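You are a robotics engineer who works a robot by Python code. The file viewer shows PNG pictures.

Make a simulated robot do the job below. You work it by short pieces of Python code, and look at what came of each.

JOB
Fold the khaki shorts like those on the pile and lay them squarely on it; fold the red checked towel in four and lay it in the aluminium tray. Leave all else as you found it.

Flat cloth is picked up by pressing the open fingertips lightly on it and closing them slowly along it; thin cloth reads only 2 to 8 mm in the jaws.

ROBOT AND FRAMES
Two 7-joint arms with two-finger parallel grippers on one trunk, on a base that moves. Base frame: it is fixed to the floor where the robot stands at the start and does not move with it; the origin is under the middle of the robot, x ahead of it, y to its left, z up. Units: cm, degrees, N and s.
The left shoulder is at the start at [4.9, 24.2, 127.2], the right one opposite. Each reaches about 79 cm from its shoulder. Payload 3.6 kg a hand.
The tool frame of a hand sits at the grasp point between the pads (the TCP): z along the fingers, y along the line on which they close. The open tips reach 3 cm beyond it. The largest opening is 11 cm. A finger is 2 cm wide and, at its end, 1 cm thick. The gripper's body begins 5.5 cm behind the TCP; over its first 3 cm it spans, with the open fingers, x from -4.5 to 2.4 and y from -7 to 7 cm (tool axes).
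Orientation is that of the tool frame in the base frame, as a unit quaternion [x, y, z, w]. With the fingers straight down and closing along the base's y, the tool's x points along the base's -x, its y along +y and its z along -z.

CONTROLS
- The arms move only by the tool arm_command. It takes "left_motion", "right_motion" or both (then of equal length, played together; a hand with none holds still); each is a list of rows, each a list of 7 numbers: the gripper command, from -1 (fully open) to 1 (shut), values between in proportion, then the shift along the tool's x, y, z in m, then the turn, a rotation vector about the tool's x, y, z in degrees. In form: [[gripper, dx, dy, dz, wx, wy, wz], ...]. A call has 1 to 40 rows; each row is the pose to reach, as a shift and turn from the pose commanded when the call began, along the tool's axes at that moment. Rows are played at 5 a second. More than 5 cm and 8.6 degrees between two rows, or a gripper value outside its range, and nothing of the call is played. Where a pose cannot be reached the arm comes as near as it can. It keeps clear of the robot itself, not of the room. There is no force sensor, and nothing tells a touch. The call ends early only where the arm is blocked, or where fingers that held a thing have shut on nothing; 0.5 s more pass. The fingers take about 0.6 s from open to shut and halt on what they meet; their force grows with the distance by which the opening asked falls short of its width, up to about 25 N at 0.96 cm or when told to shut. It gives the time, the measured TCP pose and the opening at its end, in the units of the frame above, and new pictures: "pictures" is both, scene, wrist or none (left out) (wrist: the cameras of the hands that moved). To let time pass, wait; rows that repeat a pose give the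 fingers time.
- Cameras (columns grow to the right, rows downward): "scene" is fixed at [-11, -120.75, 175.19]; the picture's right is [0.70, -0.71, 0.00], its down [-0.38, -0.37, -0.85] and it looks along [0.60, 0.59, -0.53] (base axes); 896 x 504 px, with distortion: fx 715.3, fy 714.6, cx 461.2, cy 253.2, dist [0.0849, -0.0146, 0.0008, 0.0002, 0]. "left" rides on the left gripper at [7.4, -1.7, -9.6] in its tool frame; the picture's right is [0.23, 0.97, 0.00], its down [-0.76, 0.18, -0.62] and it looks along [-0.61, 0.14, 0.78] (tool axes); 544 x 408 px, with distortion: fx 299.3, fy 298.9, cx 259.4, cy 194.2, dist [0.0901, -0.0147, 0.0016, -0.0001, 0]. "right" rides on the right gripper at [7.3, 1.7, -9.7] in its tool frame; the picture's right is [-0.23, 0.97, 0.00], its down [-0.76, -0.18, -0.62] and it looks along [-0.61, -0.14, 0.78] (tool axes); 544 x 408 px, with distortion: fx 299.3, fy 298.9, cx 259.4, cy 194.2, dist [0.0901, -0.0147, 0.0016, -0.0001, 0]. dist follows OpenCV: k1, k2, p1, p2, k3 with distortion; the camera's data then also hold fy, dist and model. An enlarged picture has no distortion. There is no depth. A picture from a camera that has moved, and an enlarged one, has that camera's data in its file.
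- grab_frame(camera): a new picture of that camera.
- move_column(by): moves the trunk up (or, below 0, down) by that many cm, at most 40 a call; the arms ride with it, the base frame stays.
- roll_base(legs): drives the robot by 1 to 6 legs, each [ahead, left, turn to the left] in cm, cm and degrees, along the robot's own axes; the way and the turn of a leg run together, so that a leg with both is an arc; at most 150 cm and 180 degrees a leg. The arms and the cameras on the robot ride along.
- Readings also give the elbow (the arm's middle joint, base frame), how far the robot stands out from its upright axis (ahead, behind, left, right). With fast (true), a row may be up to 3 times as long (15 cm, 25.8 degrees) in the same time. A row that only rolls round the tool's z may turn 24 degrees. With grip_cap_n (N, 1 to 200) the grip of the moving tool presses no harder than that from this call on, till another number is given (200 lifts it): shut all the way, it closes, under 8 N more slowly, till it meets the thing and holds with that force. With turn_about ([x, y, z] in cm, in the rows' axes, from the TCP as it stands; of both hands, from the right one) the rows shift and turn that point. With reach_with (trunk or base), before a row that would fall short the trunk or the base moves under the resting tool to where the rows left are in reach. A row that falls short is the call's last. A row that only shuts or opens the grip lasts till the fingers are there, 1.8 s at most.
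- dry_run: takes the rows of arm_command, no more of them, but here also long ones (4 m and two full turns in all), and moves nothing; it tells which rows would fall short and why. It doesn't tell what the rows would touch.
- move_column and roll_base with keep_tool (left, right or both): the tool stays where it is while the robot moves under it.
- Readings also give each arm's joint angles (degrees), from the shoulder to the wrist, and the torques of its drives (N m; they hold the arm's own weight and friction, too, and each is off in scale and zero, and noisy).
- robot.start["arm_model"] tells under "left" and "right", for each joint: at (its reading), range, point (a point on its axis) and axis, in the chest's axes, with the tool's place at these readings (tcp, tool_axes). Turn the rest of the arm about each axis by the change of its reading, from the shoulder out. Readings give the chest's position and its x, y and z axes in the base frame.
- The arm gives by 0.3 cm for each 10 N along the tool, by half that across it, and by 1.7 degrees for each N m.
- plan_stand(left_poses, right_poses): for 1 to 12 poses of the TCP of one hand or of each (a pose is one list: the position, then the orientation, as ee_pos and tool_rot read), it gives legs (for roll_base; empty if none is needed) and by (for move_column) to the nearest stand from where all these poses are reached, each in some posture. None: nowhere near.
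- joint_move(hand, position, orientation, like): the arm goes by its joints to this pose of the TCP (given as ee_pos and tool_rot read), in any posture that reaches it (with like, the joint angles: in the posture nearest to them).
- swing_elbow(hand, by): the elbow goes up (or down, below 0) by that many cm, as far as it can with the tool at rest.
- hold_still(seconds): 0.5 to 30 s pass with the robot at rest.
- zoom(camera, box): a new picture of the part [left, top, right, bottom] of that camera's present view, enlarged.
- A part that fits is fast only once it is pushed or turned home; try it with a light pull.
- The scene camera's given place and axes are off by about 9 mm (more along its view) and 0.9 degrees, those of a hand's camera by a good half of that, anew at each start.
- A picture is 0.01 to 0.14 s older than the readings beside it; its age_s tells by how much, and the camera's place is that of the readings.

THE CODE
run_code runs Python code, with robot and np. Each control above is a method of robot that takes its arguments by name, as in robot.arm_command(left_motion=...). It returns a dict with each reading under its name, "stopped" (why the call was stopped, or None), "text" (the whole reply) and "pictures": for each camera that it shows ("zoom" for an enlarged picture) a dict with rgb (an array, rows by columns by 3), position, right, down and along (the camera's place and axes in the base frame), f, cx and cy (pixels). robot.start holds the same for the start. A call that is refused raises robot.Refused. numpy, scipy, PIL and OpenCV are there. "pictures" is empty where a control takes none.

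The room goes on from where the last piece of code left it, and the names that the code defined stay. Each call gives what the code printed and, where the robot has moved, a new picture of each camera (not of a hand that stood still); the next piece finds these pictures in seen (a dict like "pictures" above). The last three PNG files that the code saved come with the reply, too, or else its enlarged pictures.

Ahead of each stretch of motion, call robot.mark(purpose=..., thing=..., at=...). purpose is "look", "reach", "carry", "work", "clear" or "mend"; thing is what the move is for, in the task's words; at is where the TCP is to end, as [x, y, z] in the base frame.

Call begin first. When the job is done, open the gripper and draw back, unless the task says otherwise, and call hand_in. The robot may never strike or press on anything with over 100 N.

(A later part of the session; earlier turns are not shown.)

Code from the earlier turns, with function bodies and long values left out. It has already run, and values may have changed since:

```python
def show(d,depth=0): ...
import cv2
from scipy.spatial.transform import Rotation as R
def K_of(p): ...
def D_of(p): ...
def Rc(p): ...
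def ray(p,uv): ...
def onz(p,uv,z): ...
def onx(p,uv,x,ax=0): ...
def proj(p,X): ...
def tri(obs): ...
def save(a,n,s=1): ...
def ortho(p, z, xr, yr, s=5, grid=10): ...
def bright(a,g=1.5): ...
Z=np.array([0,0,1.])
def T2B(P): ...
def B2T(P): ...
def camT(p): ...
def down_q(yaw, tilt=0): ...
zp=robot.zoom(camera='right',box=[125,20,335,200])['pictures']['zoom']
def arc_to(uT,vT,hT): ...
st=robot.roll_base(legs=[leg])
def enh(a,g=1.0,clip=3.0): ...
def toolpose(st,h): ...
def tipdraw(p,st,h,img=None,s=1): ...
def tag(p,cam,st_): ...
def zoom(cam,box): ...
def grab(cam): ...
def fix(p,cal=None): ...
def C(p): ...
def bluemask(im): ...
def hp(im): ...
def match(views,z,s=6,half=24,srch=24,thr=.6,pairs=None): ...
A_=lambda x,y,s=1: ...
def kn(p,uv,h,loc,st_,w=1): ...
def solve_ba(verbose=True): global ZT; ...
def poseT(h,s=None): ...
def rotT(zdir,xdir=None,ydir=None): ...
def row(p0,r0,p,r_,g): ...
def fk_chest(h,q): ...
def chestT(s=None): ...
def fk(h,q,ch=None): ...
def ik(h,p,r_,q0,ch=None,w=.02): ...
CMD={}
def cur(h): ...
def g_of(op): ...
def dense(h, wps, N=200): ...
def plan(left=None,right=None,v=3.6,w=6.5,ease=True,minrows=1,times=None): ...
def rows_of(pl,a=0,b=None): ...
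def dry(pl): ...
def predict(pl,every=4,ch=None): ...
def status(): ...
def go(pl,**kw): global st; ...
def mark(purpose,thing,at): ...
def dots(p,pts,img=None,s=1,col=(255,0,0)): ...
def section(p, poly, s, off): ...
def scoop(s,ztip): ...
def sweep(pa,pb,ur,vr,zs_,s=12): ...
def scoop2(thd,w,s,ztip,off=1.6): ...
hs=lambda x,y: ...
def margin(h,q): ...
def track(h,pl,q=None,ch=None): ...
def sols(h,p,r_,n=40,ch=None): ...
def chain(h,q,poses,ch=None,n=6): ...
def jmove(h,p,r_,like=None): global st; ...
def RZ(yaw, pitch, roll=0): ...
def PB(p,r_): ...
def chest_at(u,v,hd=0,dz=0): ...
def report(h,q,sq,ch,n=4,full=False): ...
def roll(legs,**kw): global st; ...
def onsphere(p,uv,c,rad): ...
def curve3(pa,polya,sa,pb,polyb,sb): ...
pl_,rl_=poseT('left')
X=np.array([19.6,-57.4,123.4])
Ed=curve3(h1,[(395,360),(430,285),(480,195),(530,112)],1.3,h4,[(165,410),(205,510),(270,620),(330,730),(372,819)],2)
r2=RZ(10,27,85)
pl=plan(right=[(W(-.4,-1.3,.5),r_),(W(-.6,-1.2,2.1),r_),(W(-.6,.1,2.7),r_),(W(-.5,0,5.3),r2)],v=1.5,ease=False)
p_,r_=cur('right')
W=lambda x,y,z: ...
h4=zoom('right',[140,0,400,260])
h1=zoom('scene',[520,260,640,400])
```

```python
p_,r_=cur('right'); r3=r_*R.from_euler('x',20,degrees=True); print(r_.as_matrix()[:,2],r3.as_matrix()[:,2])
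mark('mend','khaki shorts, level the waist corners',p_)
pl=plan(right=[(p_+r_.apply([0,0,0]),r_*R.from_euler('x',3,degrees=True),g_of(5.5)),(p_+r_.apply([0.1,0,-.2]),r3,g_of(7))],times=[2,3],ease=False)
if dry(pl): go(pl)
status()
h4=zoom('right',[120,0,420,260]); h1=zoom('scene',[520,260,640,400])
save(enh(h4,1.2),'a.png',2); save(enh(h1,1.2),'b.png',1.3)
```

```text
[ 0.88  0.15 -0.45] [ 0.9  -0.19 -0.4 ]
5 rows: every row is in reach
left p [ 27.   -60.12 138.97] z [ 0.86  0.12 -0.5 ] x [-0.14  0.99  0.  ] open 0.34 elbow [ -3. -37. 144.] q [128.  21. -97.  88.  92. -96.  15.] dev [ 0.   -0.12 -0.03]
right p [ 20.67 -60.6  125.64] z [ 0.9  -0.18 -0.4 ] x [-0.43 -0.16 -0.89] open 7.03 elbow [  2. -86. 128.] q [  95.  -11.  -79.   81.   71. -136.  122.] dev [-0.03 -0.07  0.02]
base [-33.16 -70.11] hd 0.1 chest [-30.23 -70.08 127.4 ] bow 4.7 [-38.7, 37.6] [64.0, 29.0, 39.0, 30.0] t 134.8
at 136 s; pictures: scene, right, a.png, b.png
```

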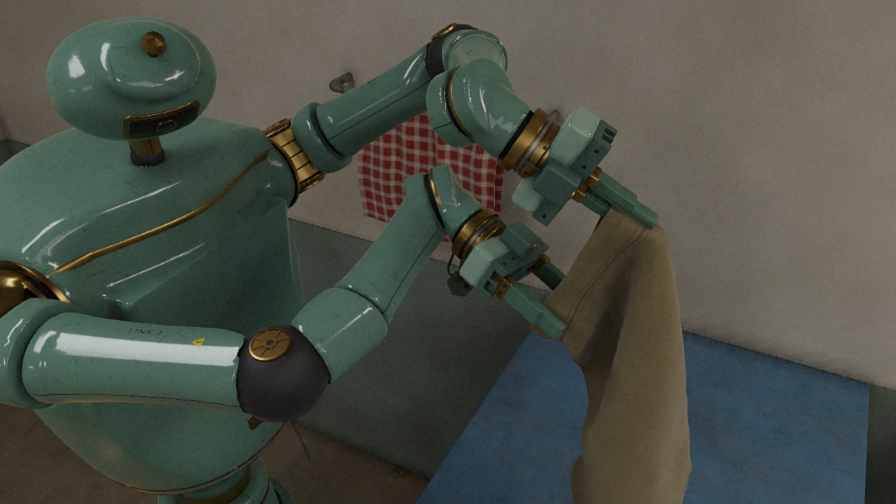

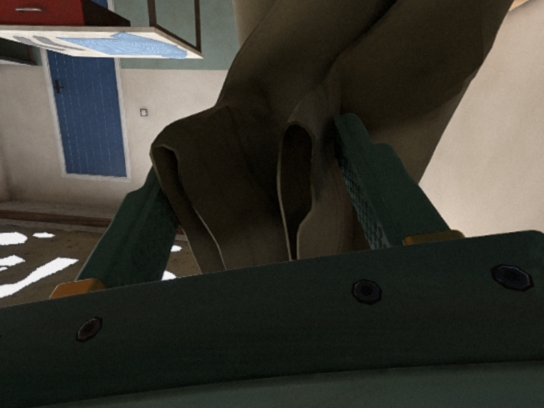

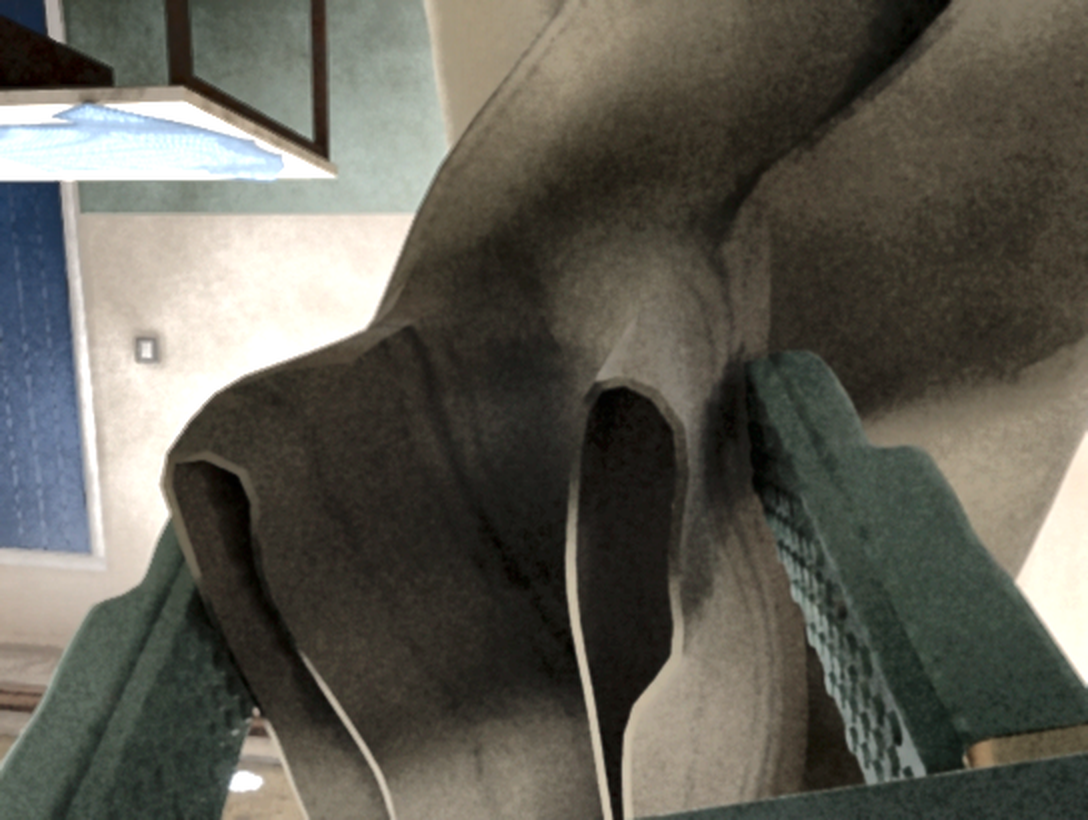

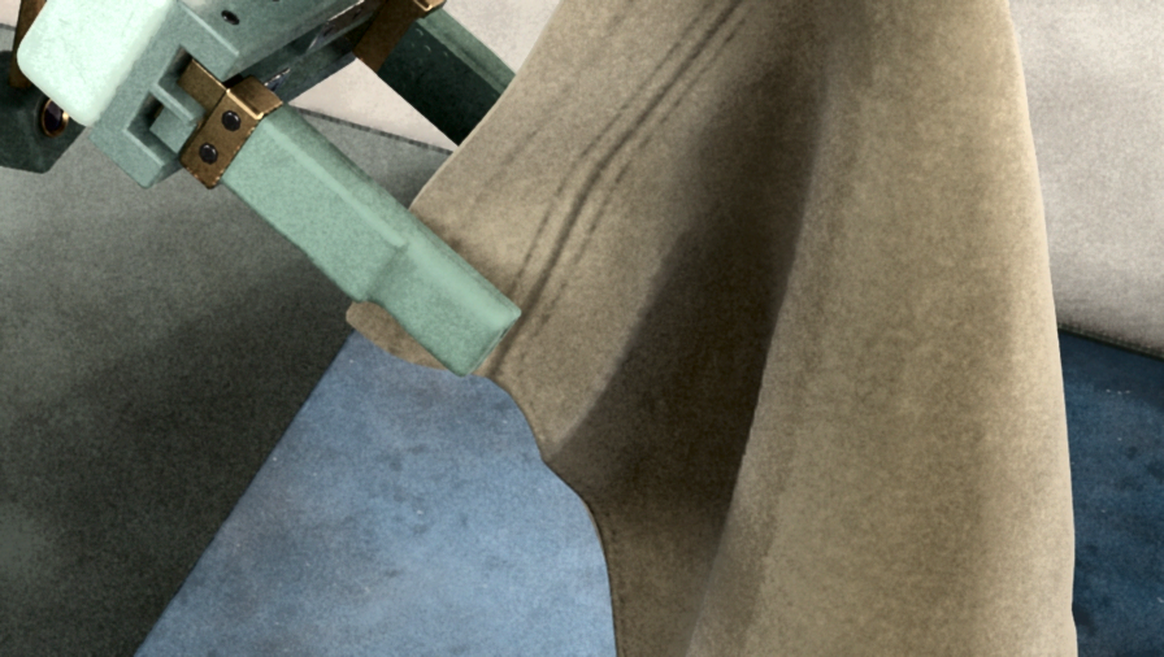

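```python
p_,r_=cur('right'); W=lambda x,y,z:p_+r_.apply([x,y,z])
go(plan(right=[(W(-.1,-.3,0),r_,g_of(3)),(W(-.1,-.4,0),r_,1)],times=[2,2],ease=False)); status()
h4=zoom('right',[170,40,350,220]); h1=zoom('scene',[520,260,640,400])
save(enh(h4,1.2),'a.png',2); save(enh(h1,1.2),'b.png',1.3)
```

```text
left p [ 27.01 -60.12 138.93] z [ 0.86  0.12 -0.5 ] x [-0.14  0.99  0.  ] open 0.34 elbow [ -3. -37. 144.] q [128.  21. -97.  88.  92. -96.  15.] dev [ 0.01 -0.12 -0.07]
right p [ 20.71 -60.98 125.8 ] z [ 0.9  -0.19 -0.4 ] x [-0.43 -0.16 -0.89] open 0.65 elbow [  2. -86. 128.] q [  94.  -11.  -78.   82.   71. -137.  122.] dev [ 0.   -0.08 -0.  ]
base [-33.16 -70.11] hd 0.1 chest [-30.23 -70.11 127.4 ] bow 4.7 [-38.7, 37.6] [64.0, 29.0, 39.0, 30.0] t 143.2
at 143 s; pictures: scene, right, a.png, b.png
```

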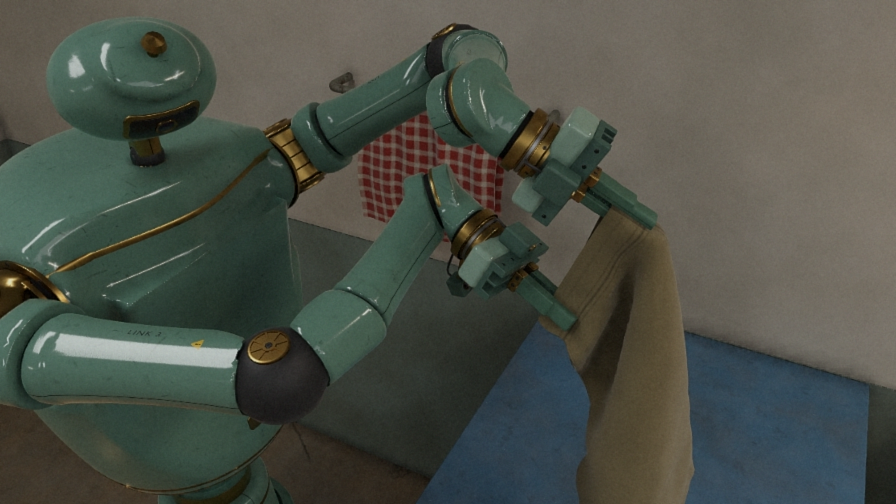

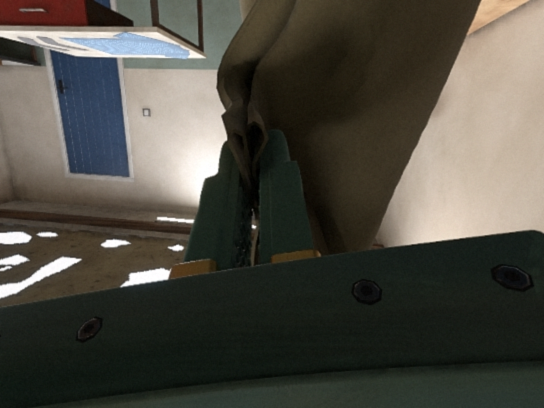

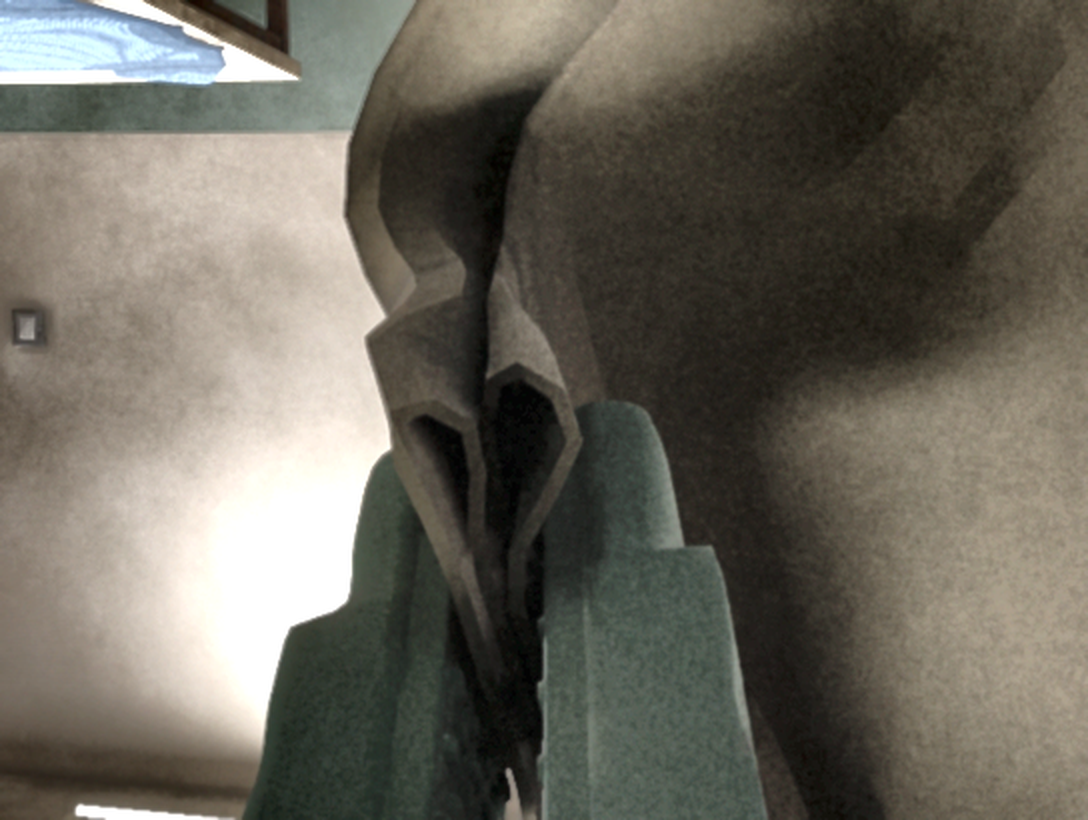

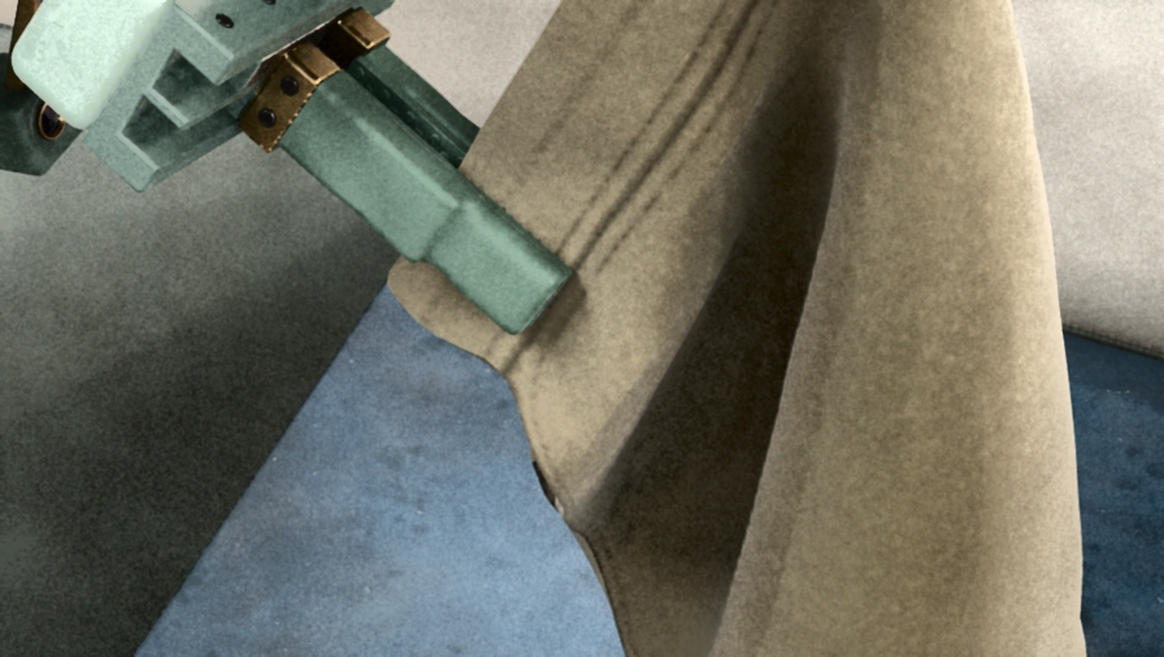

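```python
PA=np.array([.988,.155,0]);PBv=np.array([.155,-.988,0]);F0=np.array([3.3,-68.4,0])
def PP(a,b,z): return F0+PA*a+PBv*b+Z*z
L=[([25.5,-60.5,138],RZ(8,42,152)),([23.5,-61.5,137],RZ(9,58,120)),([21.5,-62.5,136],RZ(9,75,90))]
Rr=[([21.3,-68.3,126.2],RZ(2,38,60)),([22.6,-74.5,130],RZ(7,56,30)),([23.8,-77.1,136],RZ(9,75,0))]
pl=plan(left=L,right=Rr,v=2.4)
print(np.linalg.norm(pl['left'][0]-pl['right'][0],axis=1))
mark('work','khaki shorts, hang leg on leg',[23.8,-77.1,136])
if dry(pl): go(pl)
status()
```

```text
[14.57 14.45 14.41 14.47 14.6  14.78 14.9  14.94 14.93 14.91 14.86 14.8  14.73 14.68 14.67 14.68 14.71 14.76 14.78]
19 rows: every row is in reach
left p [ 21.5  -62.66 136.01] z [ 0.26  0.04 -0.97] x [-0.95 -0.15 -0.26] open 0.31 elbow [ -4. -44. 147.] q [ 134.    8. -107.   58.  154. -115.   94.] dev [-0.   -0.16  0.01]
right p [ 23.75 -77.11 135.95] z [ 0.25  0.04 -0.97] x [ 0.16 -0.99  0.  ] open 0.62 elbow [  1. -94. 139.] q [ 113.    5.  -63.   50.  135. -146.    4.] dev [-0.05 -0.01 -0.05]
base [-33.16 -70.11] hd 0.1 chest [-30.22 -70.11 127.38] bow 4.7 [-38.7, 37.6] [62.0, 29.0, 34.0, 32.0] t 147.6
at 148 s; pictures: scene, right, left
```

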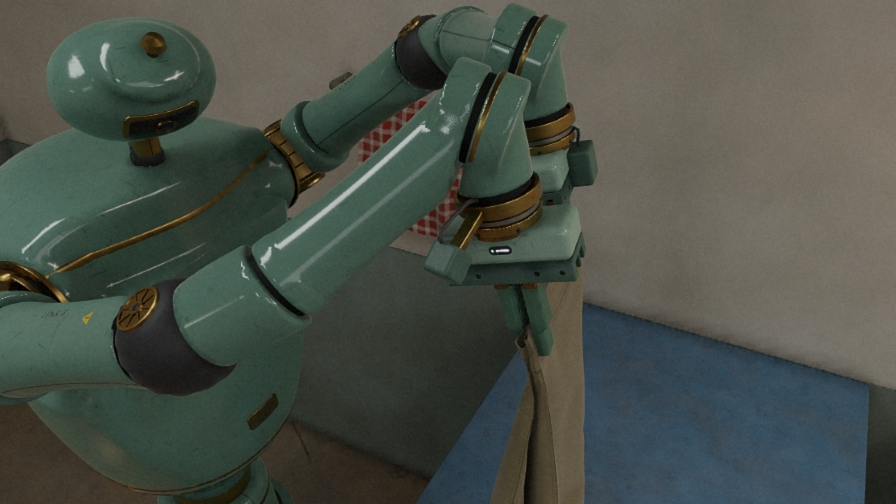

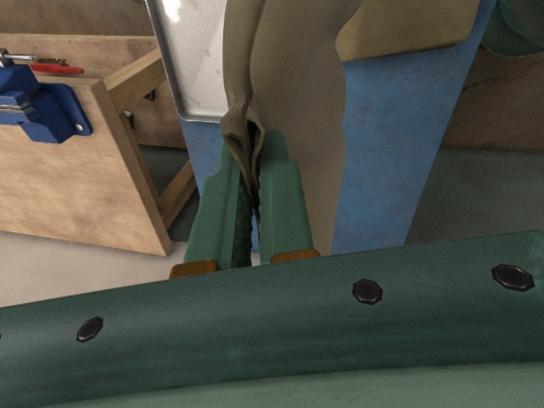

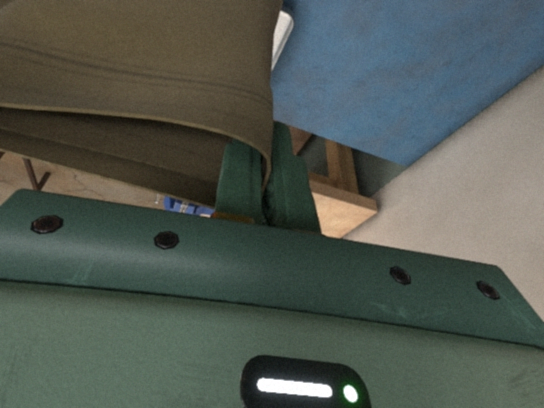

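```python
mark('carry','khaki shorts, to the pile',PP(26,8,136))
roll([arc_to(-25.5,-72,0)]); status()
h4=zoom('right',[150,0,500,260]); save(enh(h4,1.2),'a.png',1.6)
def HP(a,z,pitch,b=0.5,sep=14.8,dza=0,daa=0):
    return (PP(a,b,z),RZ(9,pitch,90)),(PP(a+daa,b+sep,z+dza),RZ(9,pitch,0))
def two(keys,**kw):
    W=[HP(*k) if not isinstance(k,dict) else HP(**k) for k in keys]; return plan(left=[w[0] for w in W],right=[w[1] for w in W],**kw)
pl=two([(25,130,85),(17,123,90),(8,115,88),(2,108,85),(10,103,95),(18,95,105),(23.5,89,112)]); dry(pl); predict(pl)
```

```text
stopped None
left p [ 29.2  -64.66 136.03] z [ 0.26  0.04 -0.97] x [-0.95 -0.15 -0.26] open 0.31 elbow [  4. -46. 147.] q [ 134.    8. -107.   58.  154. -115.   94.] dev None
right p [ 31.46 -79.13 135.97] z [ 0.26  0.04 -0.97] x [ 0.15 -0.99  0.  ] open 0.62 elbow [  9. -96. 139.] q [ 113.    5.  -63.   50.  135. -146.    4.] dev None
base [-25.71 -71.86] hd 0.1 chest [-22.52 -72.05 127.37] bow 4.6 [-38.7, 37.6] [61.0, 32.0, 34.0, 32.0] t 150.1
21 rows: right hand would fall short: row 20, 21 (row 20: the arm is stretched; short by 0.8 cm and 1.0 degrees; the last pose is in reach with the trunk moved by -15.0 cm; with reach_with the robot looks for a place from which the rows are in reach)
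left 0 [ 133.    8. -107.   59.  155. -115.   94.] elbow [  5. -46. 146.] err 0.0 0.0
left 4 [ 128.   16. -109.   83.  155. -105.  103.] elbow [  6. -42. 144.] err 0.0 0.0
left 8 [ 126.   19. -110.  113.  138.  -85.  119.] elbow [  6. -40. 142.] err 0.0 0.0
left 12 [ 116.   15. -116.  121.  120.  -75.  129.] elbow [  9. -42. 137.] err 0.0 0.0
left 16 [  96.   15. -114.   83.  132.  -83.   95.] elbow [ 10. -43. 127.] err 0.0 0.0
left 20 [  77.   -7. -108.   20.  145. -104.   66.] elbow [  8. -54. 117.] err 0.1 0.1
right 0 [ 112.    5.  -64.   51.  137. -146.    5.] elbow [  9. -96. 138.] err 0.0 0.0
right 4 [ 104.   18.  -74.   79.  150. -142.   19.] elbow [   9. -103.  133.] err 0.0 0.0
right 8 [  93.   31.  -74.  115.  140. -130.   32.] elbow [   8. -110.  127.] err 0.0 0.0
right 12 [  77.   33.  -76.  124.  124. -126.   33.] elbow [   6. -111.  120.] err 0.0 0.0
right 16 [  69.   17.  -72.   78.  119. -129.    4.] elbow [   7. -103.  115.] err 0.0 0.0
right 20 [  73.  -11.  -72.   11.  106. -112.  -40.] elbow [  8. -87. 117.] err 1.4 2.9
at 151 s; pictures: scene, right, left, a.png
```

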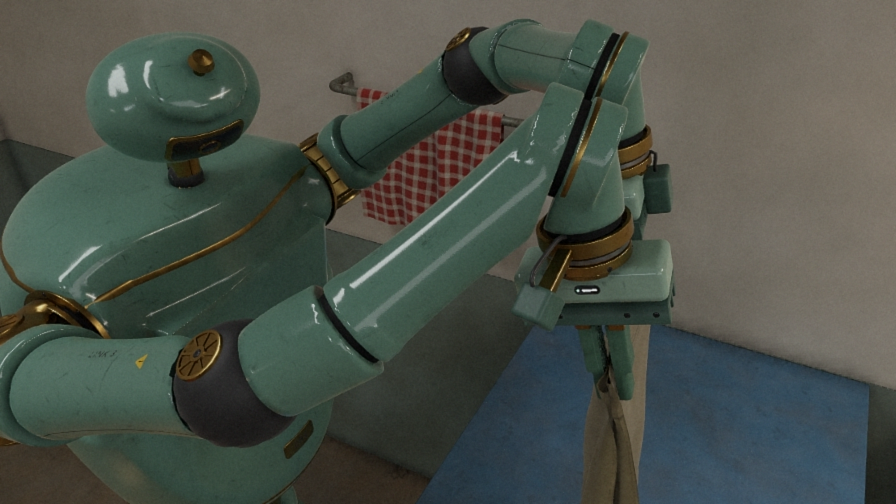

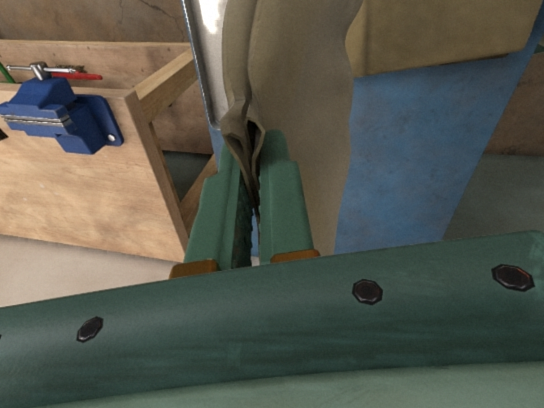

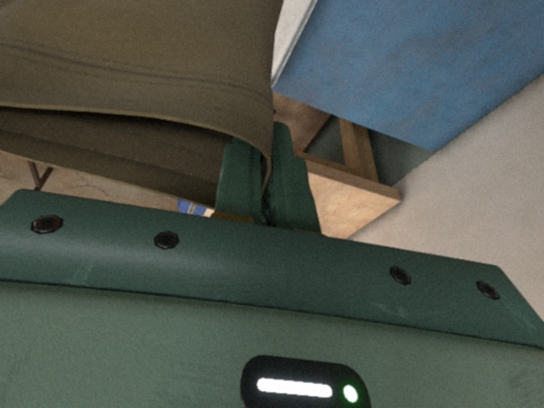

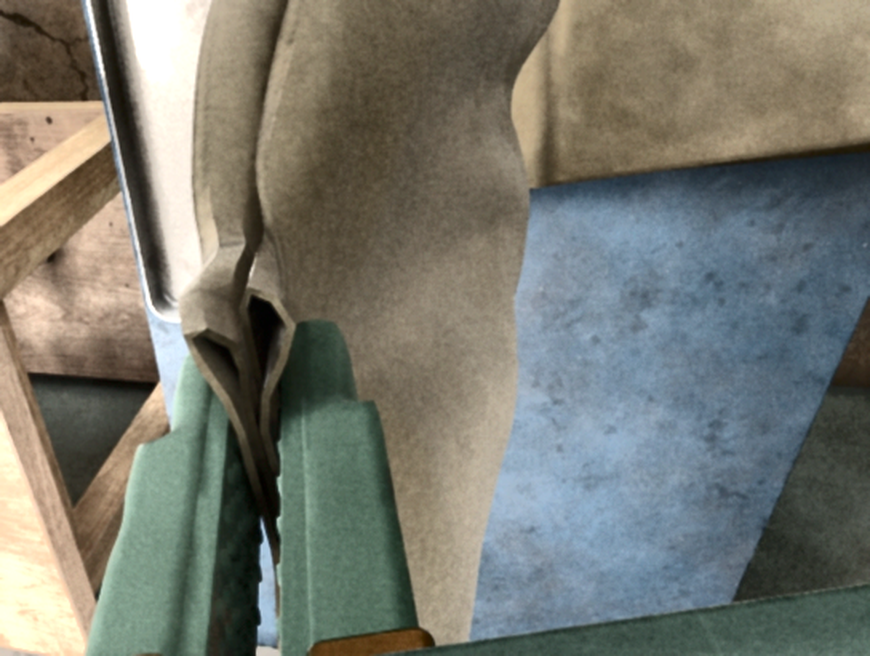

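```python
def column(by,**kw):
    global st
    st=robot.move_column(by=by,**kw); CMD.clear(); print('stopped',st['stopped'])
column(-4); status()
pl=two([(26.5,132,90)],w=4)
if dry(pl): go(pl)
status()
h4=zoom('right',[100,0,500,300]); h3=zoom('left',[0,0,400,300]); save(enh(h4,1.2),'a.png',1.6); save(enh(h3,1.2),'b.png',1.6)
```

```text
stopped None
left p [ 29.18 -64.67 132.08] z [ 0.26  0.04 -0.97] x [-0.95 -0.15 -0.26] open 0.31 elbow [  6. -45. 142.] q [ 133.   10. -100.   62.  151. -120.  100.] dev None
right p [ 31.51 -79.06 131.98] z [ 0.26  0.04 -0.97] x [ 0.15 -0.99  0.  ] open 0.62 elbow [  9. -98. 137.] q [ 121.    8.  -76.   54.  141. -134.   -1.] dev None
base [-25.73 -71.86] hd 0.1 chest [-21.45 -72.06 123.33] bow 6.3 [-34.7, 41.6] [62.0, 32.0, 34.0, 33.0] t 154.0
6 rows: every row is in reach
left p [ 29.72 -64.78 131.92] z [ 0.04  0.   -1.  ] x [-0.99 -0.16 -0.04] open 0.31 elbow [  8. -49. 137.] q [ 122.    2.  -79.   41.  164. -155.  118.] dev [ 0.16  0.01 -0.08]
right p [ 31.67 -79.32 131.88] z [ 0.03  0.01 -1.  ] x [ 0.16 -0.99 -0.  ] open 0.62 elbow [  7. -89. 138.] q [ 125.   -7.  -88.   19.  165. -152.   -7.] dev [-0.18  0.09 -0.12]
base [-25.73 -71.85] hd 0.1 chest [-21.41 -72.07 123.36] bow 6.3 [-34.7, 41.6] [63.0, 32.0, 30.0, 30.0] t 156.4
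at 157 s; pictures: scene, right, left, a.png, b.png
```

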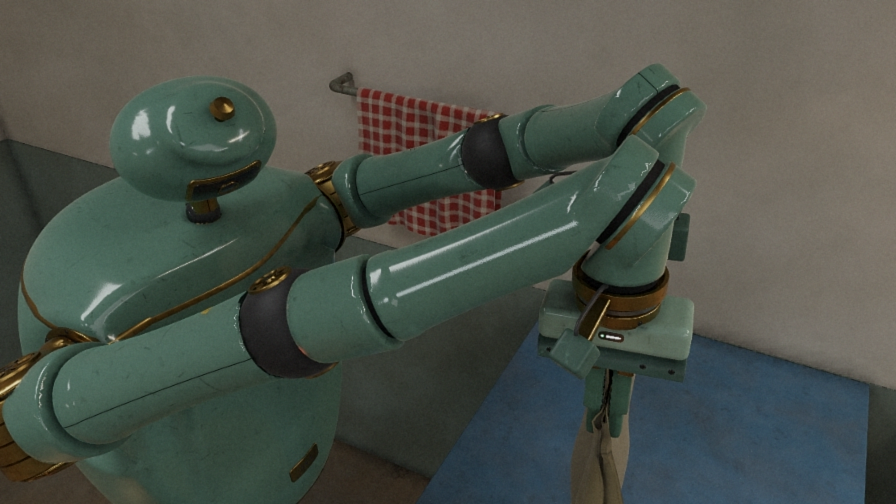

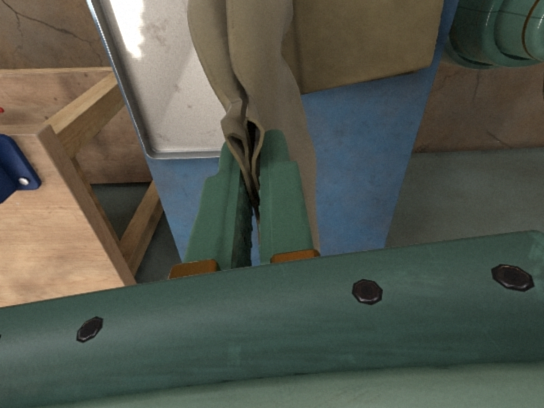

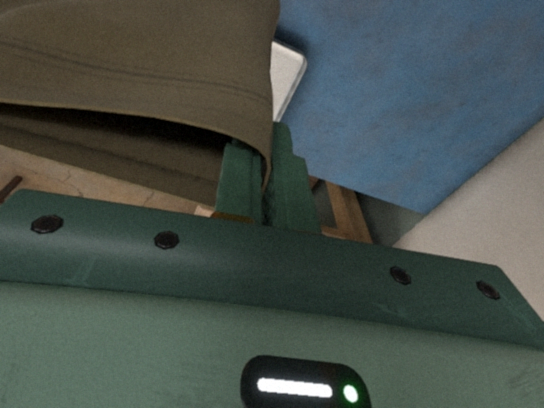

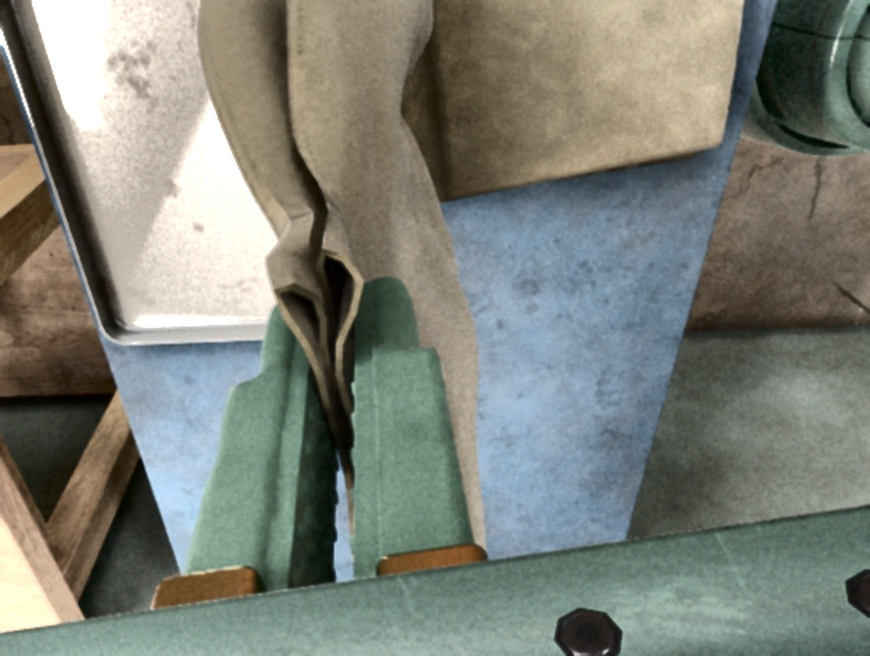

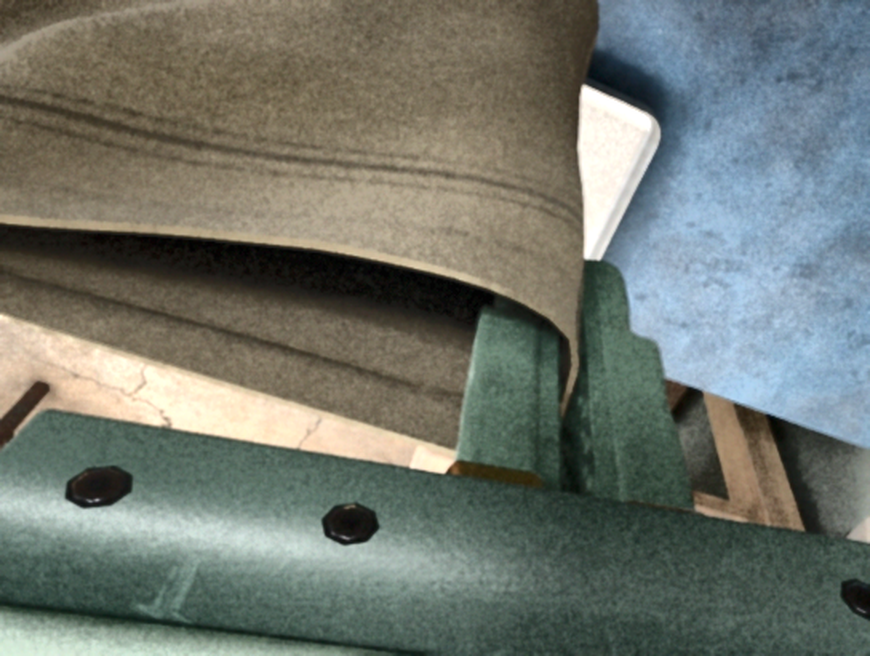

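```python
mark('carry','khaki shorts, legs onto the pile',PP(2,8,112))
pl=two([(21,128.5,87),(12,121,85),(2,112.5,85)],v=2.0)
if dry(pl): go(pl)
status()
h4=zoom('right',[0,0,400,300]); h3=zoom('left',[0,0,400,300]); save(enh(h4,1.2),'a.png',1.8); save(enh(h3,1.2),'b.png',1.6)
```

```text
18 rows: every row is in reach
left p [  6.27 -68.52 111.53] z [ 0.12  0.02 -0.99] x [-0.98 -0.16 -0.13] open 0.31 elbow [ 10. -40. 131.] q [ 110.   19.  -87.  127.  135. -111.  153.] dev [ 0.92  0.07 -0.97]
right p [  7.88 -83.2  111.91] z [ 0.1   0.01 -0.99] x [ 0.16 -0.99  0.  ] open 0.62 elbow [   7. -112.  129.] q [ 109.   36.  -86.  133.  136. -112.   34.] dev [ 0.23  0.01 -0.59]
base [-25.73 -71.86] hd 0.1 chest [-21.44 -72.06 123.36] bow 6.3 [-34.7, 41.6] [42.0, 32.0, 38.0, 46.0] t 162.1
at 162 s; pictures: scene, right, left, a.png, b.png
```

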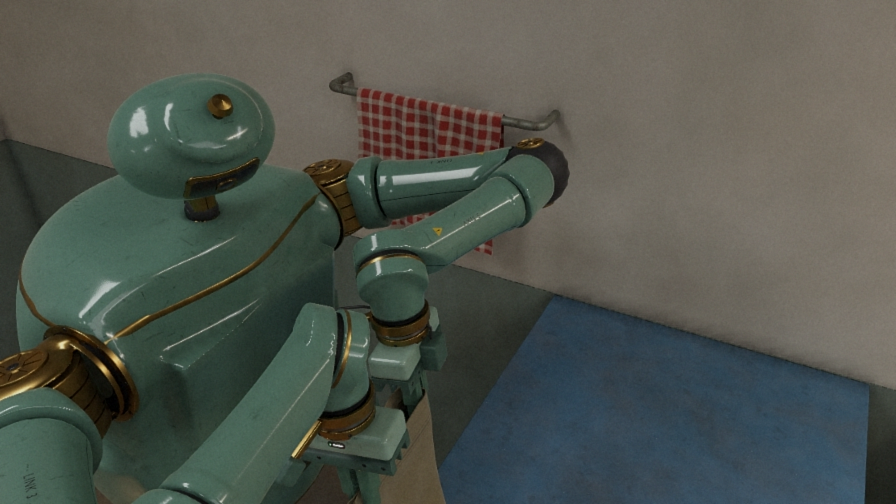

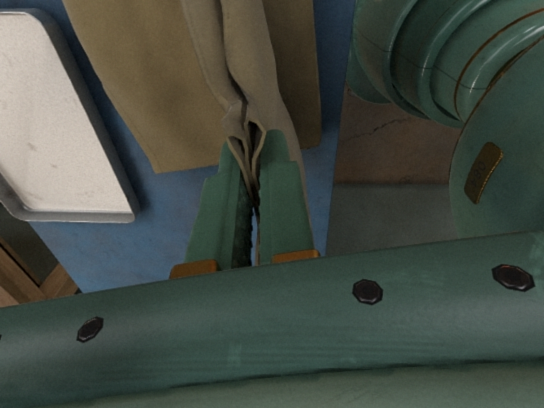

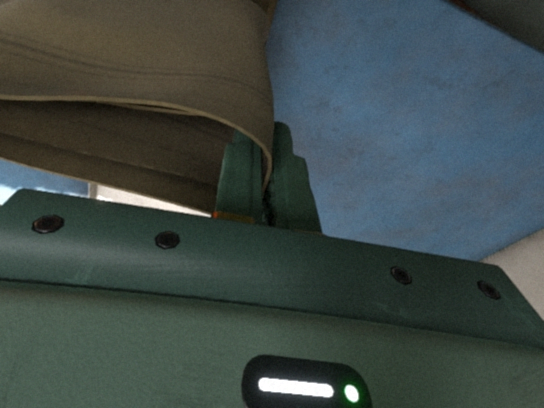

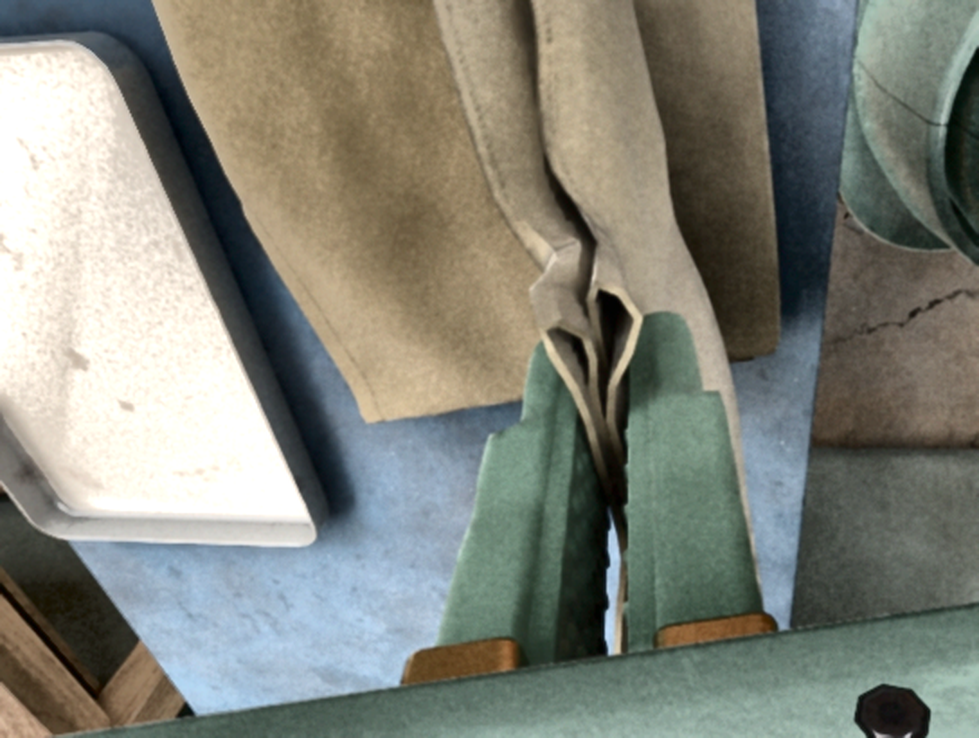

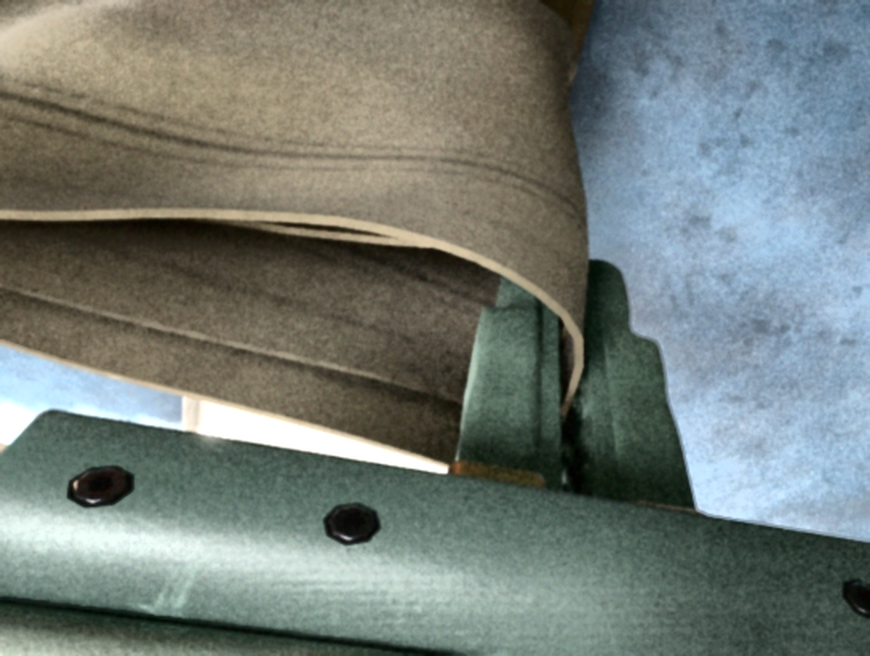

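```python
def toP(X): X=np.atleast_2d(X)-F0; return np.c_[X@PA,X@PBv,X[:,2]]
print(toP(onz(C(h4),[A_(*p,1.8) for p in[(365,420),(520,402),(245,215),(155,0)]],84)))
print('pile corner',toP(onz(C(h4),[A_(*p,1.8) for p in[(778,352),(752,0)]],83)))
pile=np.array([PP(0,0,83),PP(25.9,0,83),PP(25.9,18.9,82.5),PP(22,19,83),PP(19.4,21.4,83),PP(18.4,28.4,83),PP(3,28,83),PP(0,25.6,83)])
def orthoP(p,z,s=20,ar=(-8,38),br=(-10,36),pile_=True):
    c=C(p); M=np.stack([PA,-PBv,Z],1); q=dict(c); q['position']=(c['position']-F0)@M
    for k in('right','down','along'): q[k]=c[k]@M
    im=enh(ortho(q,z,ar,(-br[1],-br[0]),s,0),1.1,2)
    f=lambda a,b:(int((b-br[0])*s),int((ar[1]-a)*s))
    for k in range(-5,40,5):
        cv2.putText(im,str(k),(2,f(k,0)[1]),0,.45,(255,255,0)); cv2.putText(im,str(k),(f(0,k)[0],12),0,.45,(255,255,0))
        for j in range(-5,40,5): cv2.circle(im,f(k,j),1,(255,255,0),-1)
    if pile_: cv2.polylines(im,[np.array([f(a,b) for a,b,_ in toP(pile)])],True,(255,0,0),1)
    return im
save(np.hstack([orthoP(h4,84,15),orthoP(zp,83,15)]),'a.png')
print(toP(poseT('left')[0]),toP(poseT('right')[0]))
```

```text
[[25.95  0.04 84.  ]
 [15.55 -0.17 84.  ]
 [26.56 13.46 84.  ]
 [25.33 23.1  84.  ]]
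pile corner [[ 0.13  0.2  83.  ]
 [-0.53 17.38 83.  ]]
[[  2.92   0.58 111.53]] [[  2.23  15.33 111.91]]
at 162 s; pictures: a.png
```

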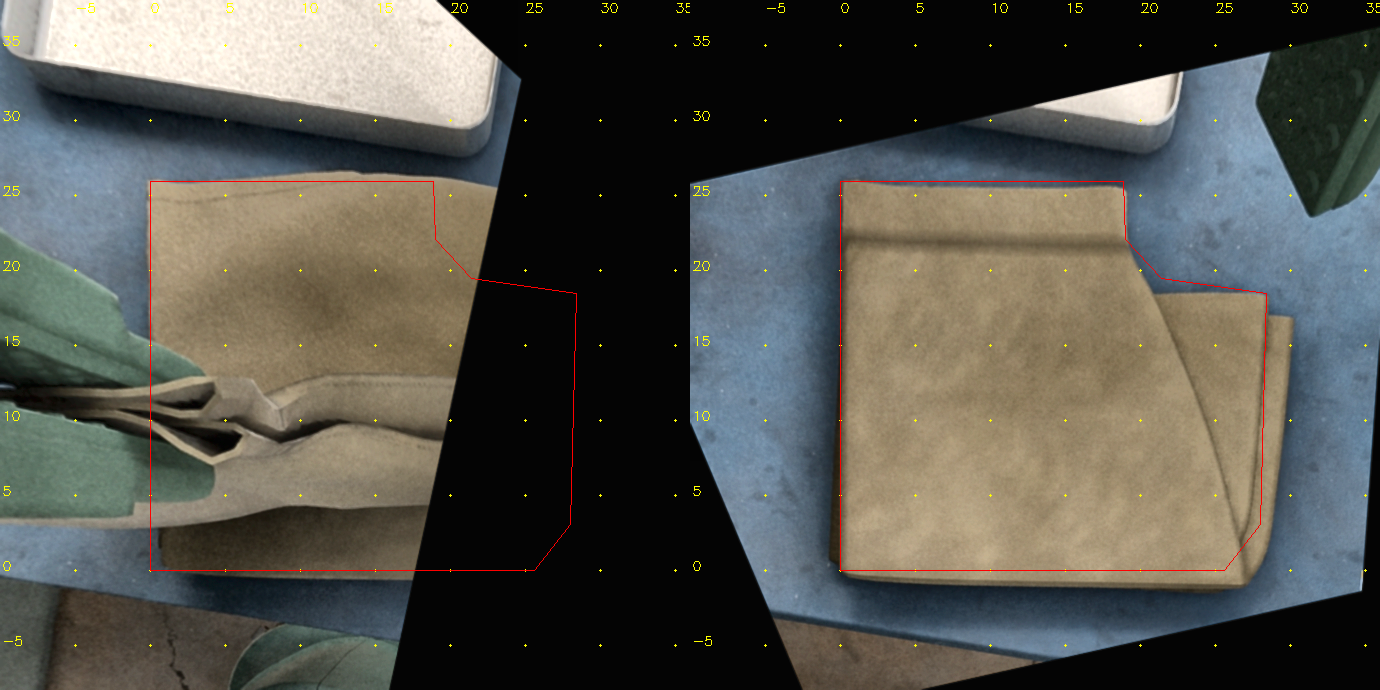

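```python
pl=two([(2.8,120.5,83)],v=1.6)
if dry(pl): go(pl)
status()
h4=zoom('right',[0,0,400,300]); save(enh(h4,1.2),'a.png',1.8); save(orthoP(h4,84,18),'b.png')
```

```text
8 rows: every row is in reach
left p [  6.79 -68.4  119.56] z [ 0.15  0.02 -0.99] x [-0.98 -0.15 -0.16] open 0.31 elbow [  8. -40. 137.] q [ 122.   20.  -83.  121.  149. -115.  150.] dev [ 0.64  0.06 -0.94]
right p [  8.58 -83.14 119.91] z [ 0.14  0.02 -0.99] x [ 0.16 -0.99  0.  ] open 0.62 elbow [   5. -112.  135.] q [ 121.   36.  -83.  126.  150. -116.   32.] dev [ 0.14 -0.06 -0.59]
base [-25.73 -71.86] hd 0.1 chest [-21.4  -72.05 123.28] bow 6.3 [-34.7, 41.6] [40.0, 32.0, 38.0, 46.0] t 164.2
at 165 s; pictures: scene, right, left, a.png, b.png
```

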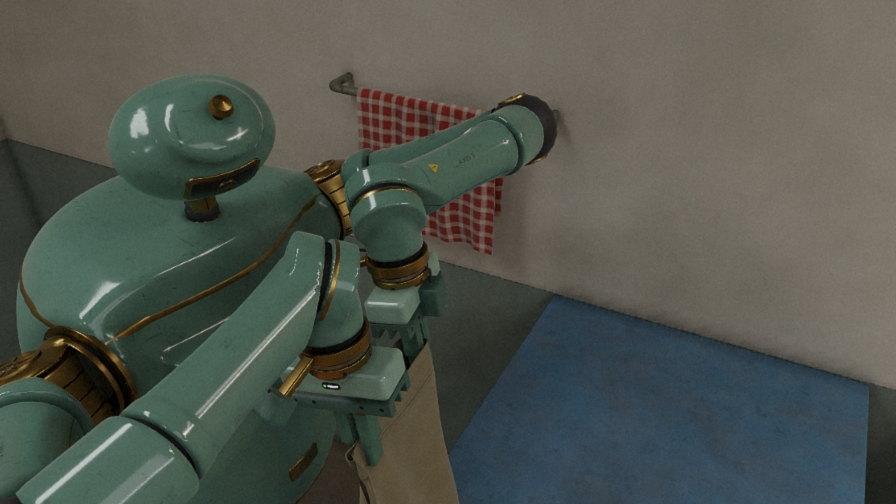

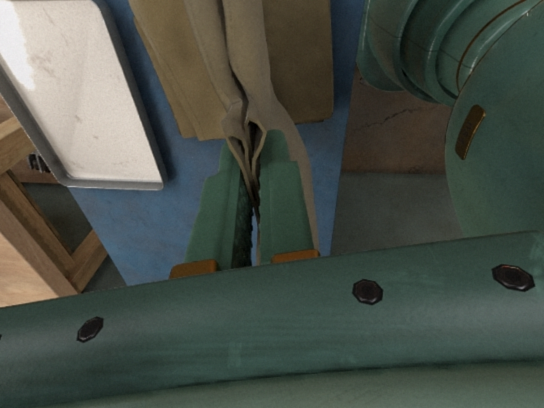

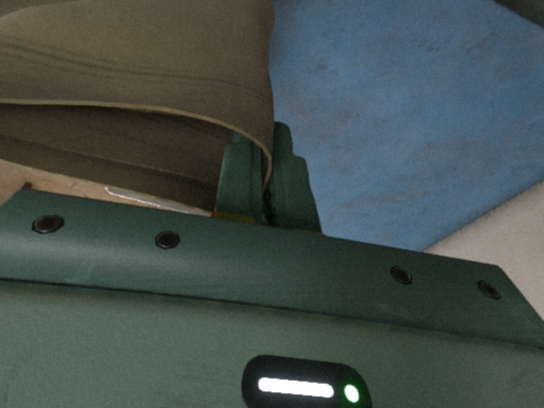

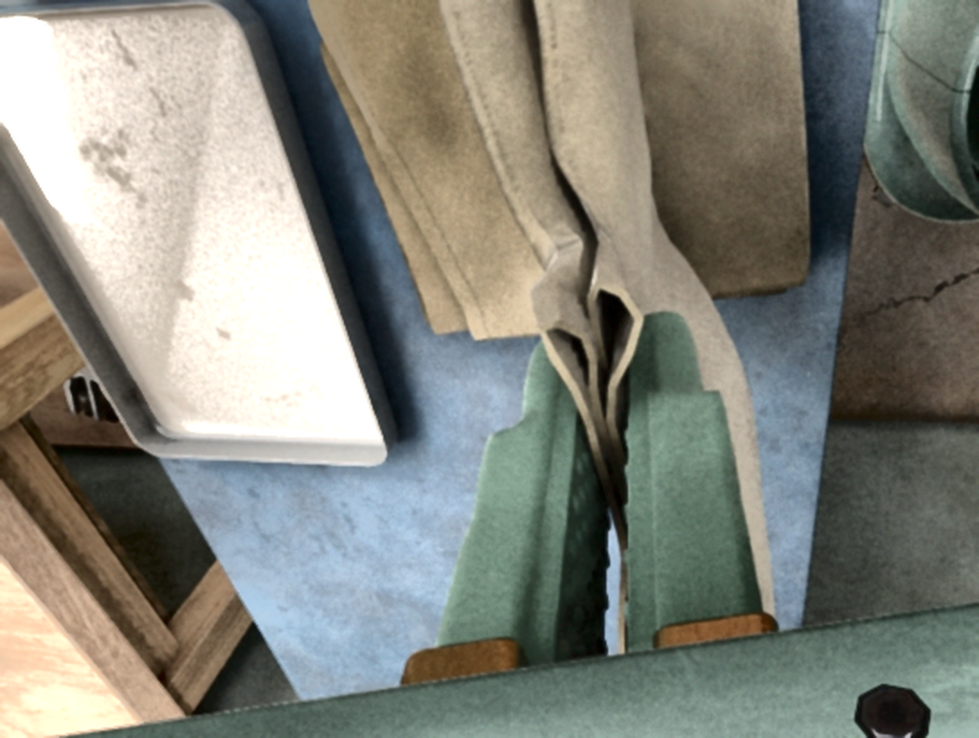

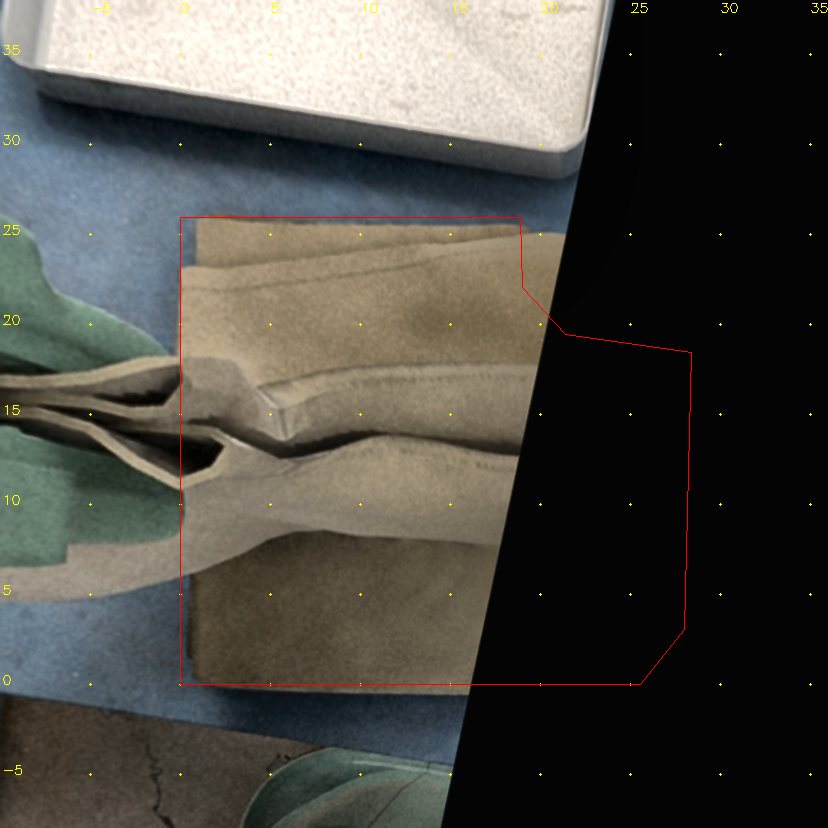

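```python
CMD.clear()
pl=two([dict(a=1.0,z=123,pitch=86,daa=-1.2,dza=.3)],v=1.3)
if dry(pl): go(pl)
status()
h4=zoom('right',[0,0,400,300]); save(enh(h4,1.2),'a.png',1.8); save(orthoP(h4,84,18),'b.png')
```

```text
6 rows: every row is in reach
left p [  4.35 -68.68 122.95] z [ 0.07  0.01 -1.  ] x [-0.99 -0.16 -0.07] open 0.31 elbow [  6. -40. 139.] q [ 127.   19.  -81.  118.  159. -115.  148.] dev [-0.02  0.06 -0.05]
right p [  5.42 -83.57 123.29] z [ 0.07  0.01 -1.  ] x [ 0.15 -0.99 -0.  ] open 0.62 elbow [   3. -112.  138.] q [ 128.   36.  -82.  125.  162. -117.   32.] dev [-0.05 -0.02 -0.01]
base [-25.73 -71.86] hd 0.1 chest [-21.41 -72.07 123.28] bow 6.3 [-34.7, 41.6] [39.0, 32.0, 38.0, 47.0] t 167.5
at 168 s; pictures: scene, right, left, a.png, b.png
```

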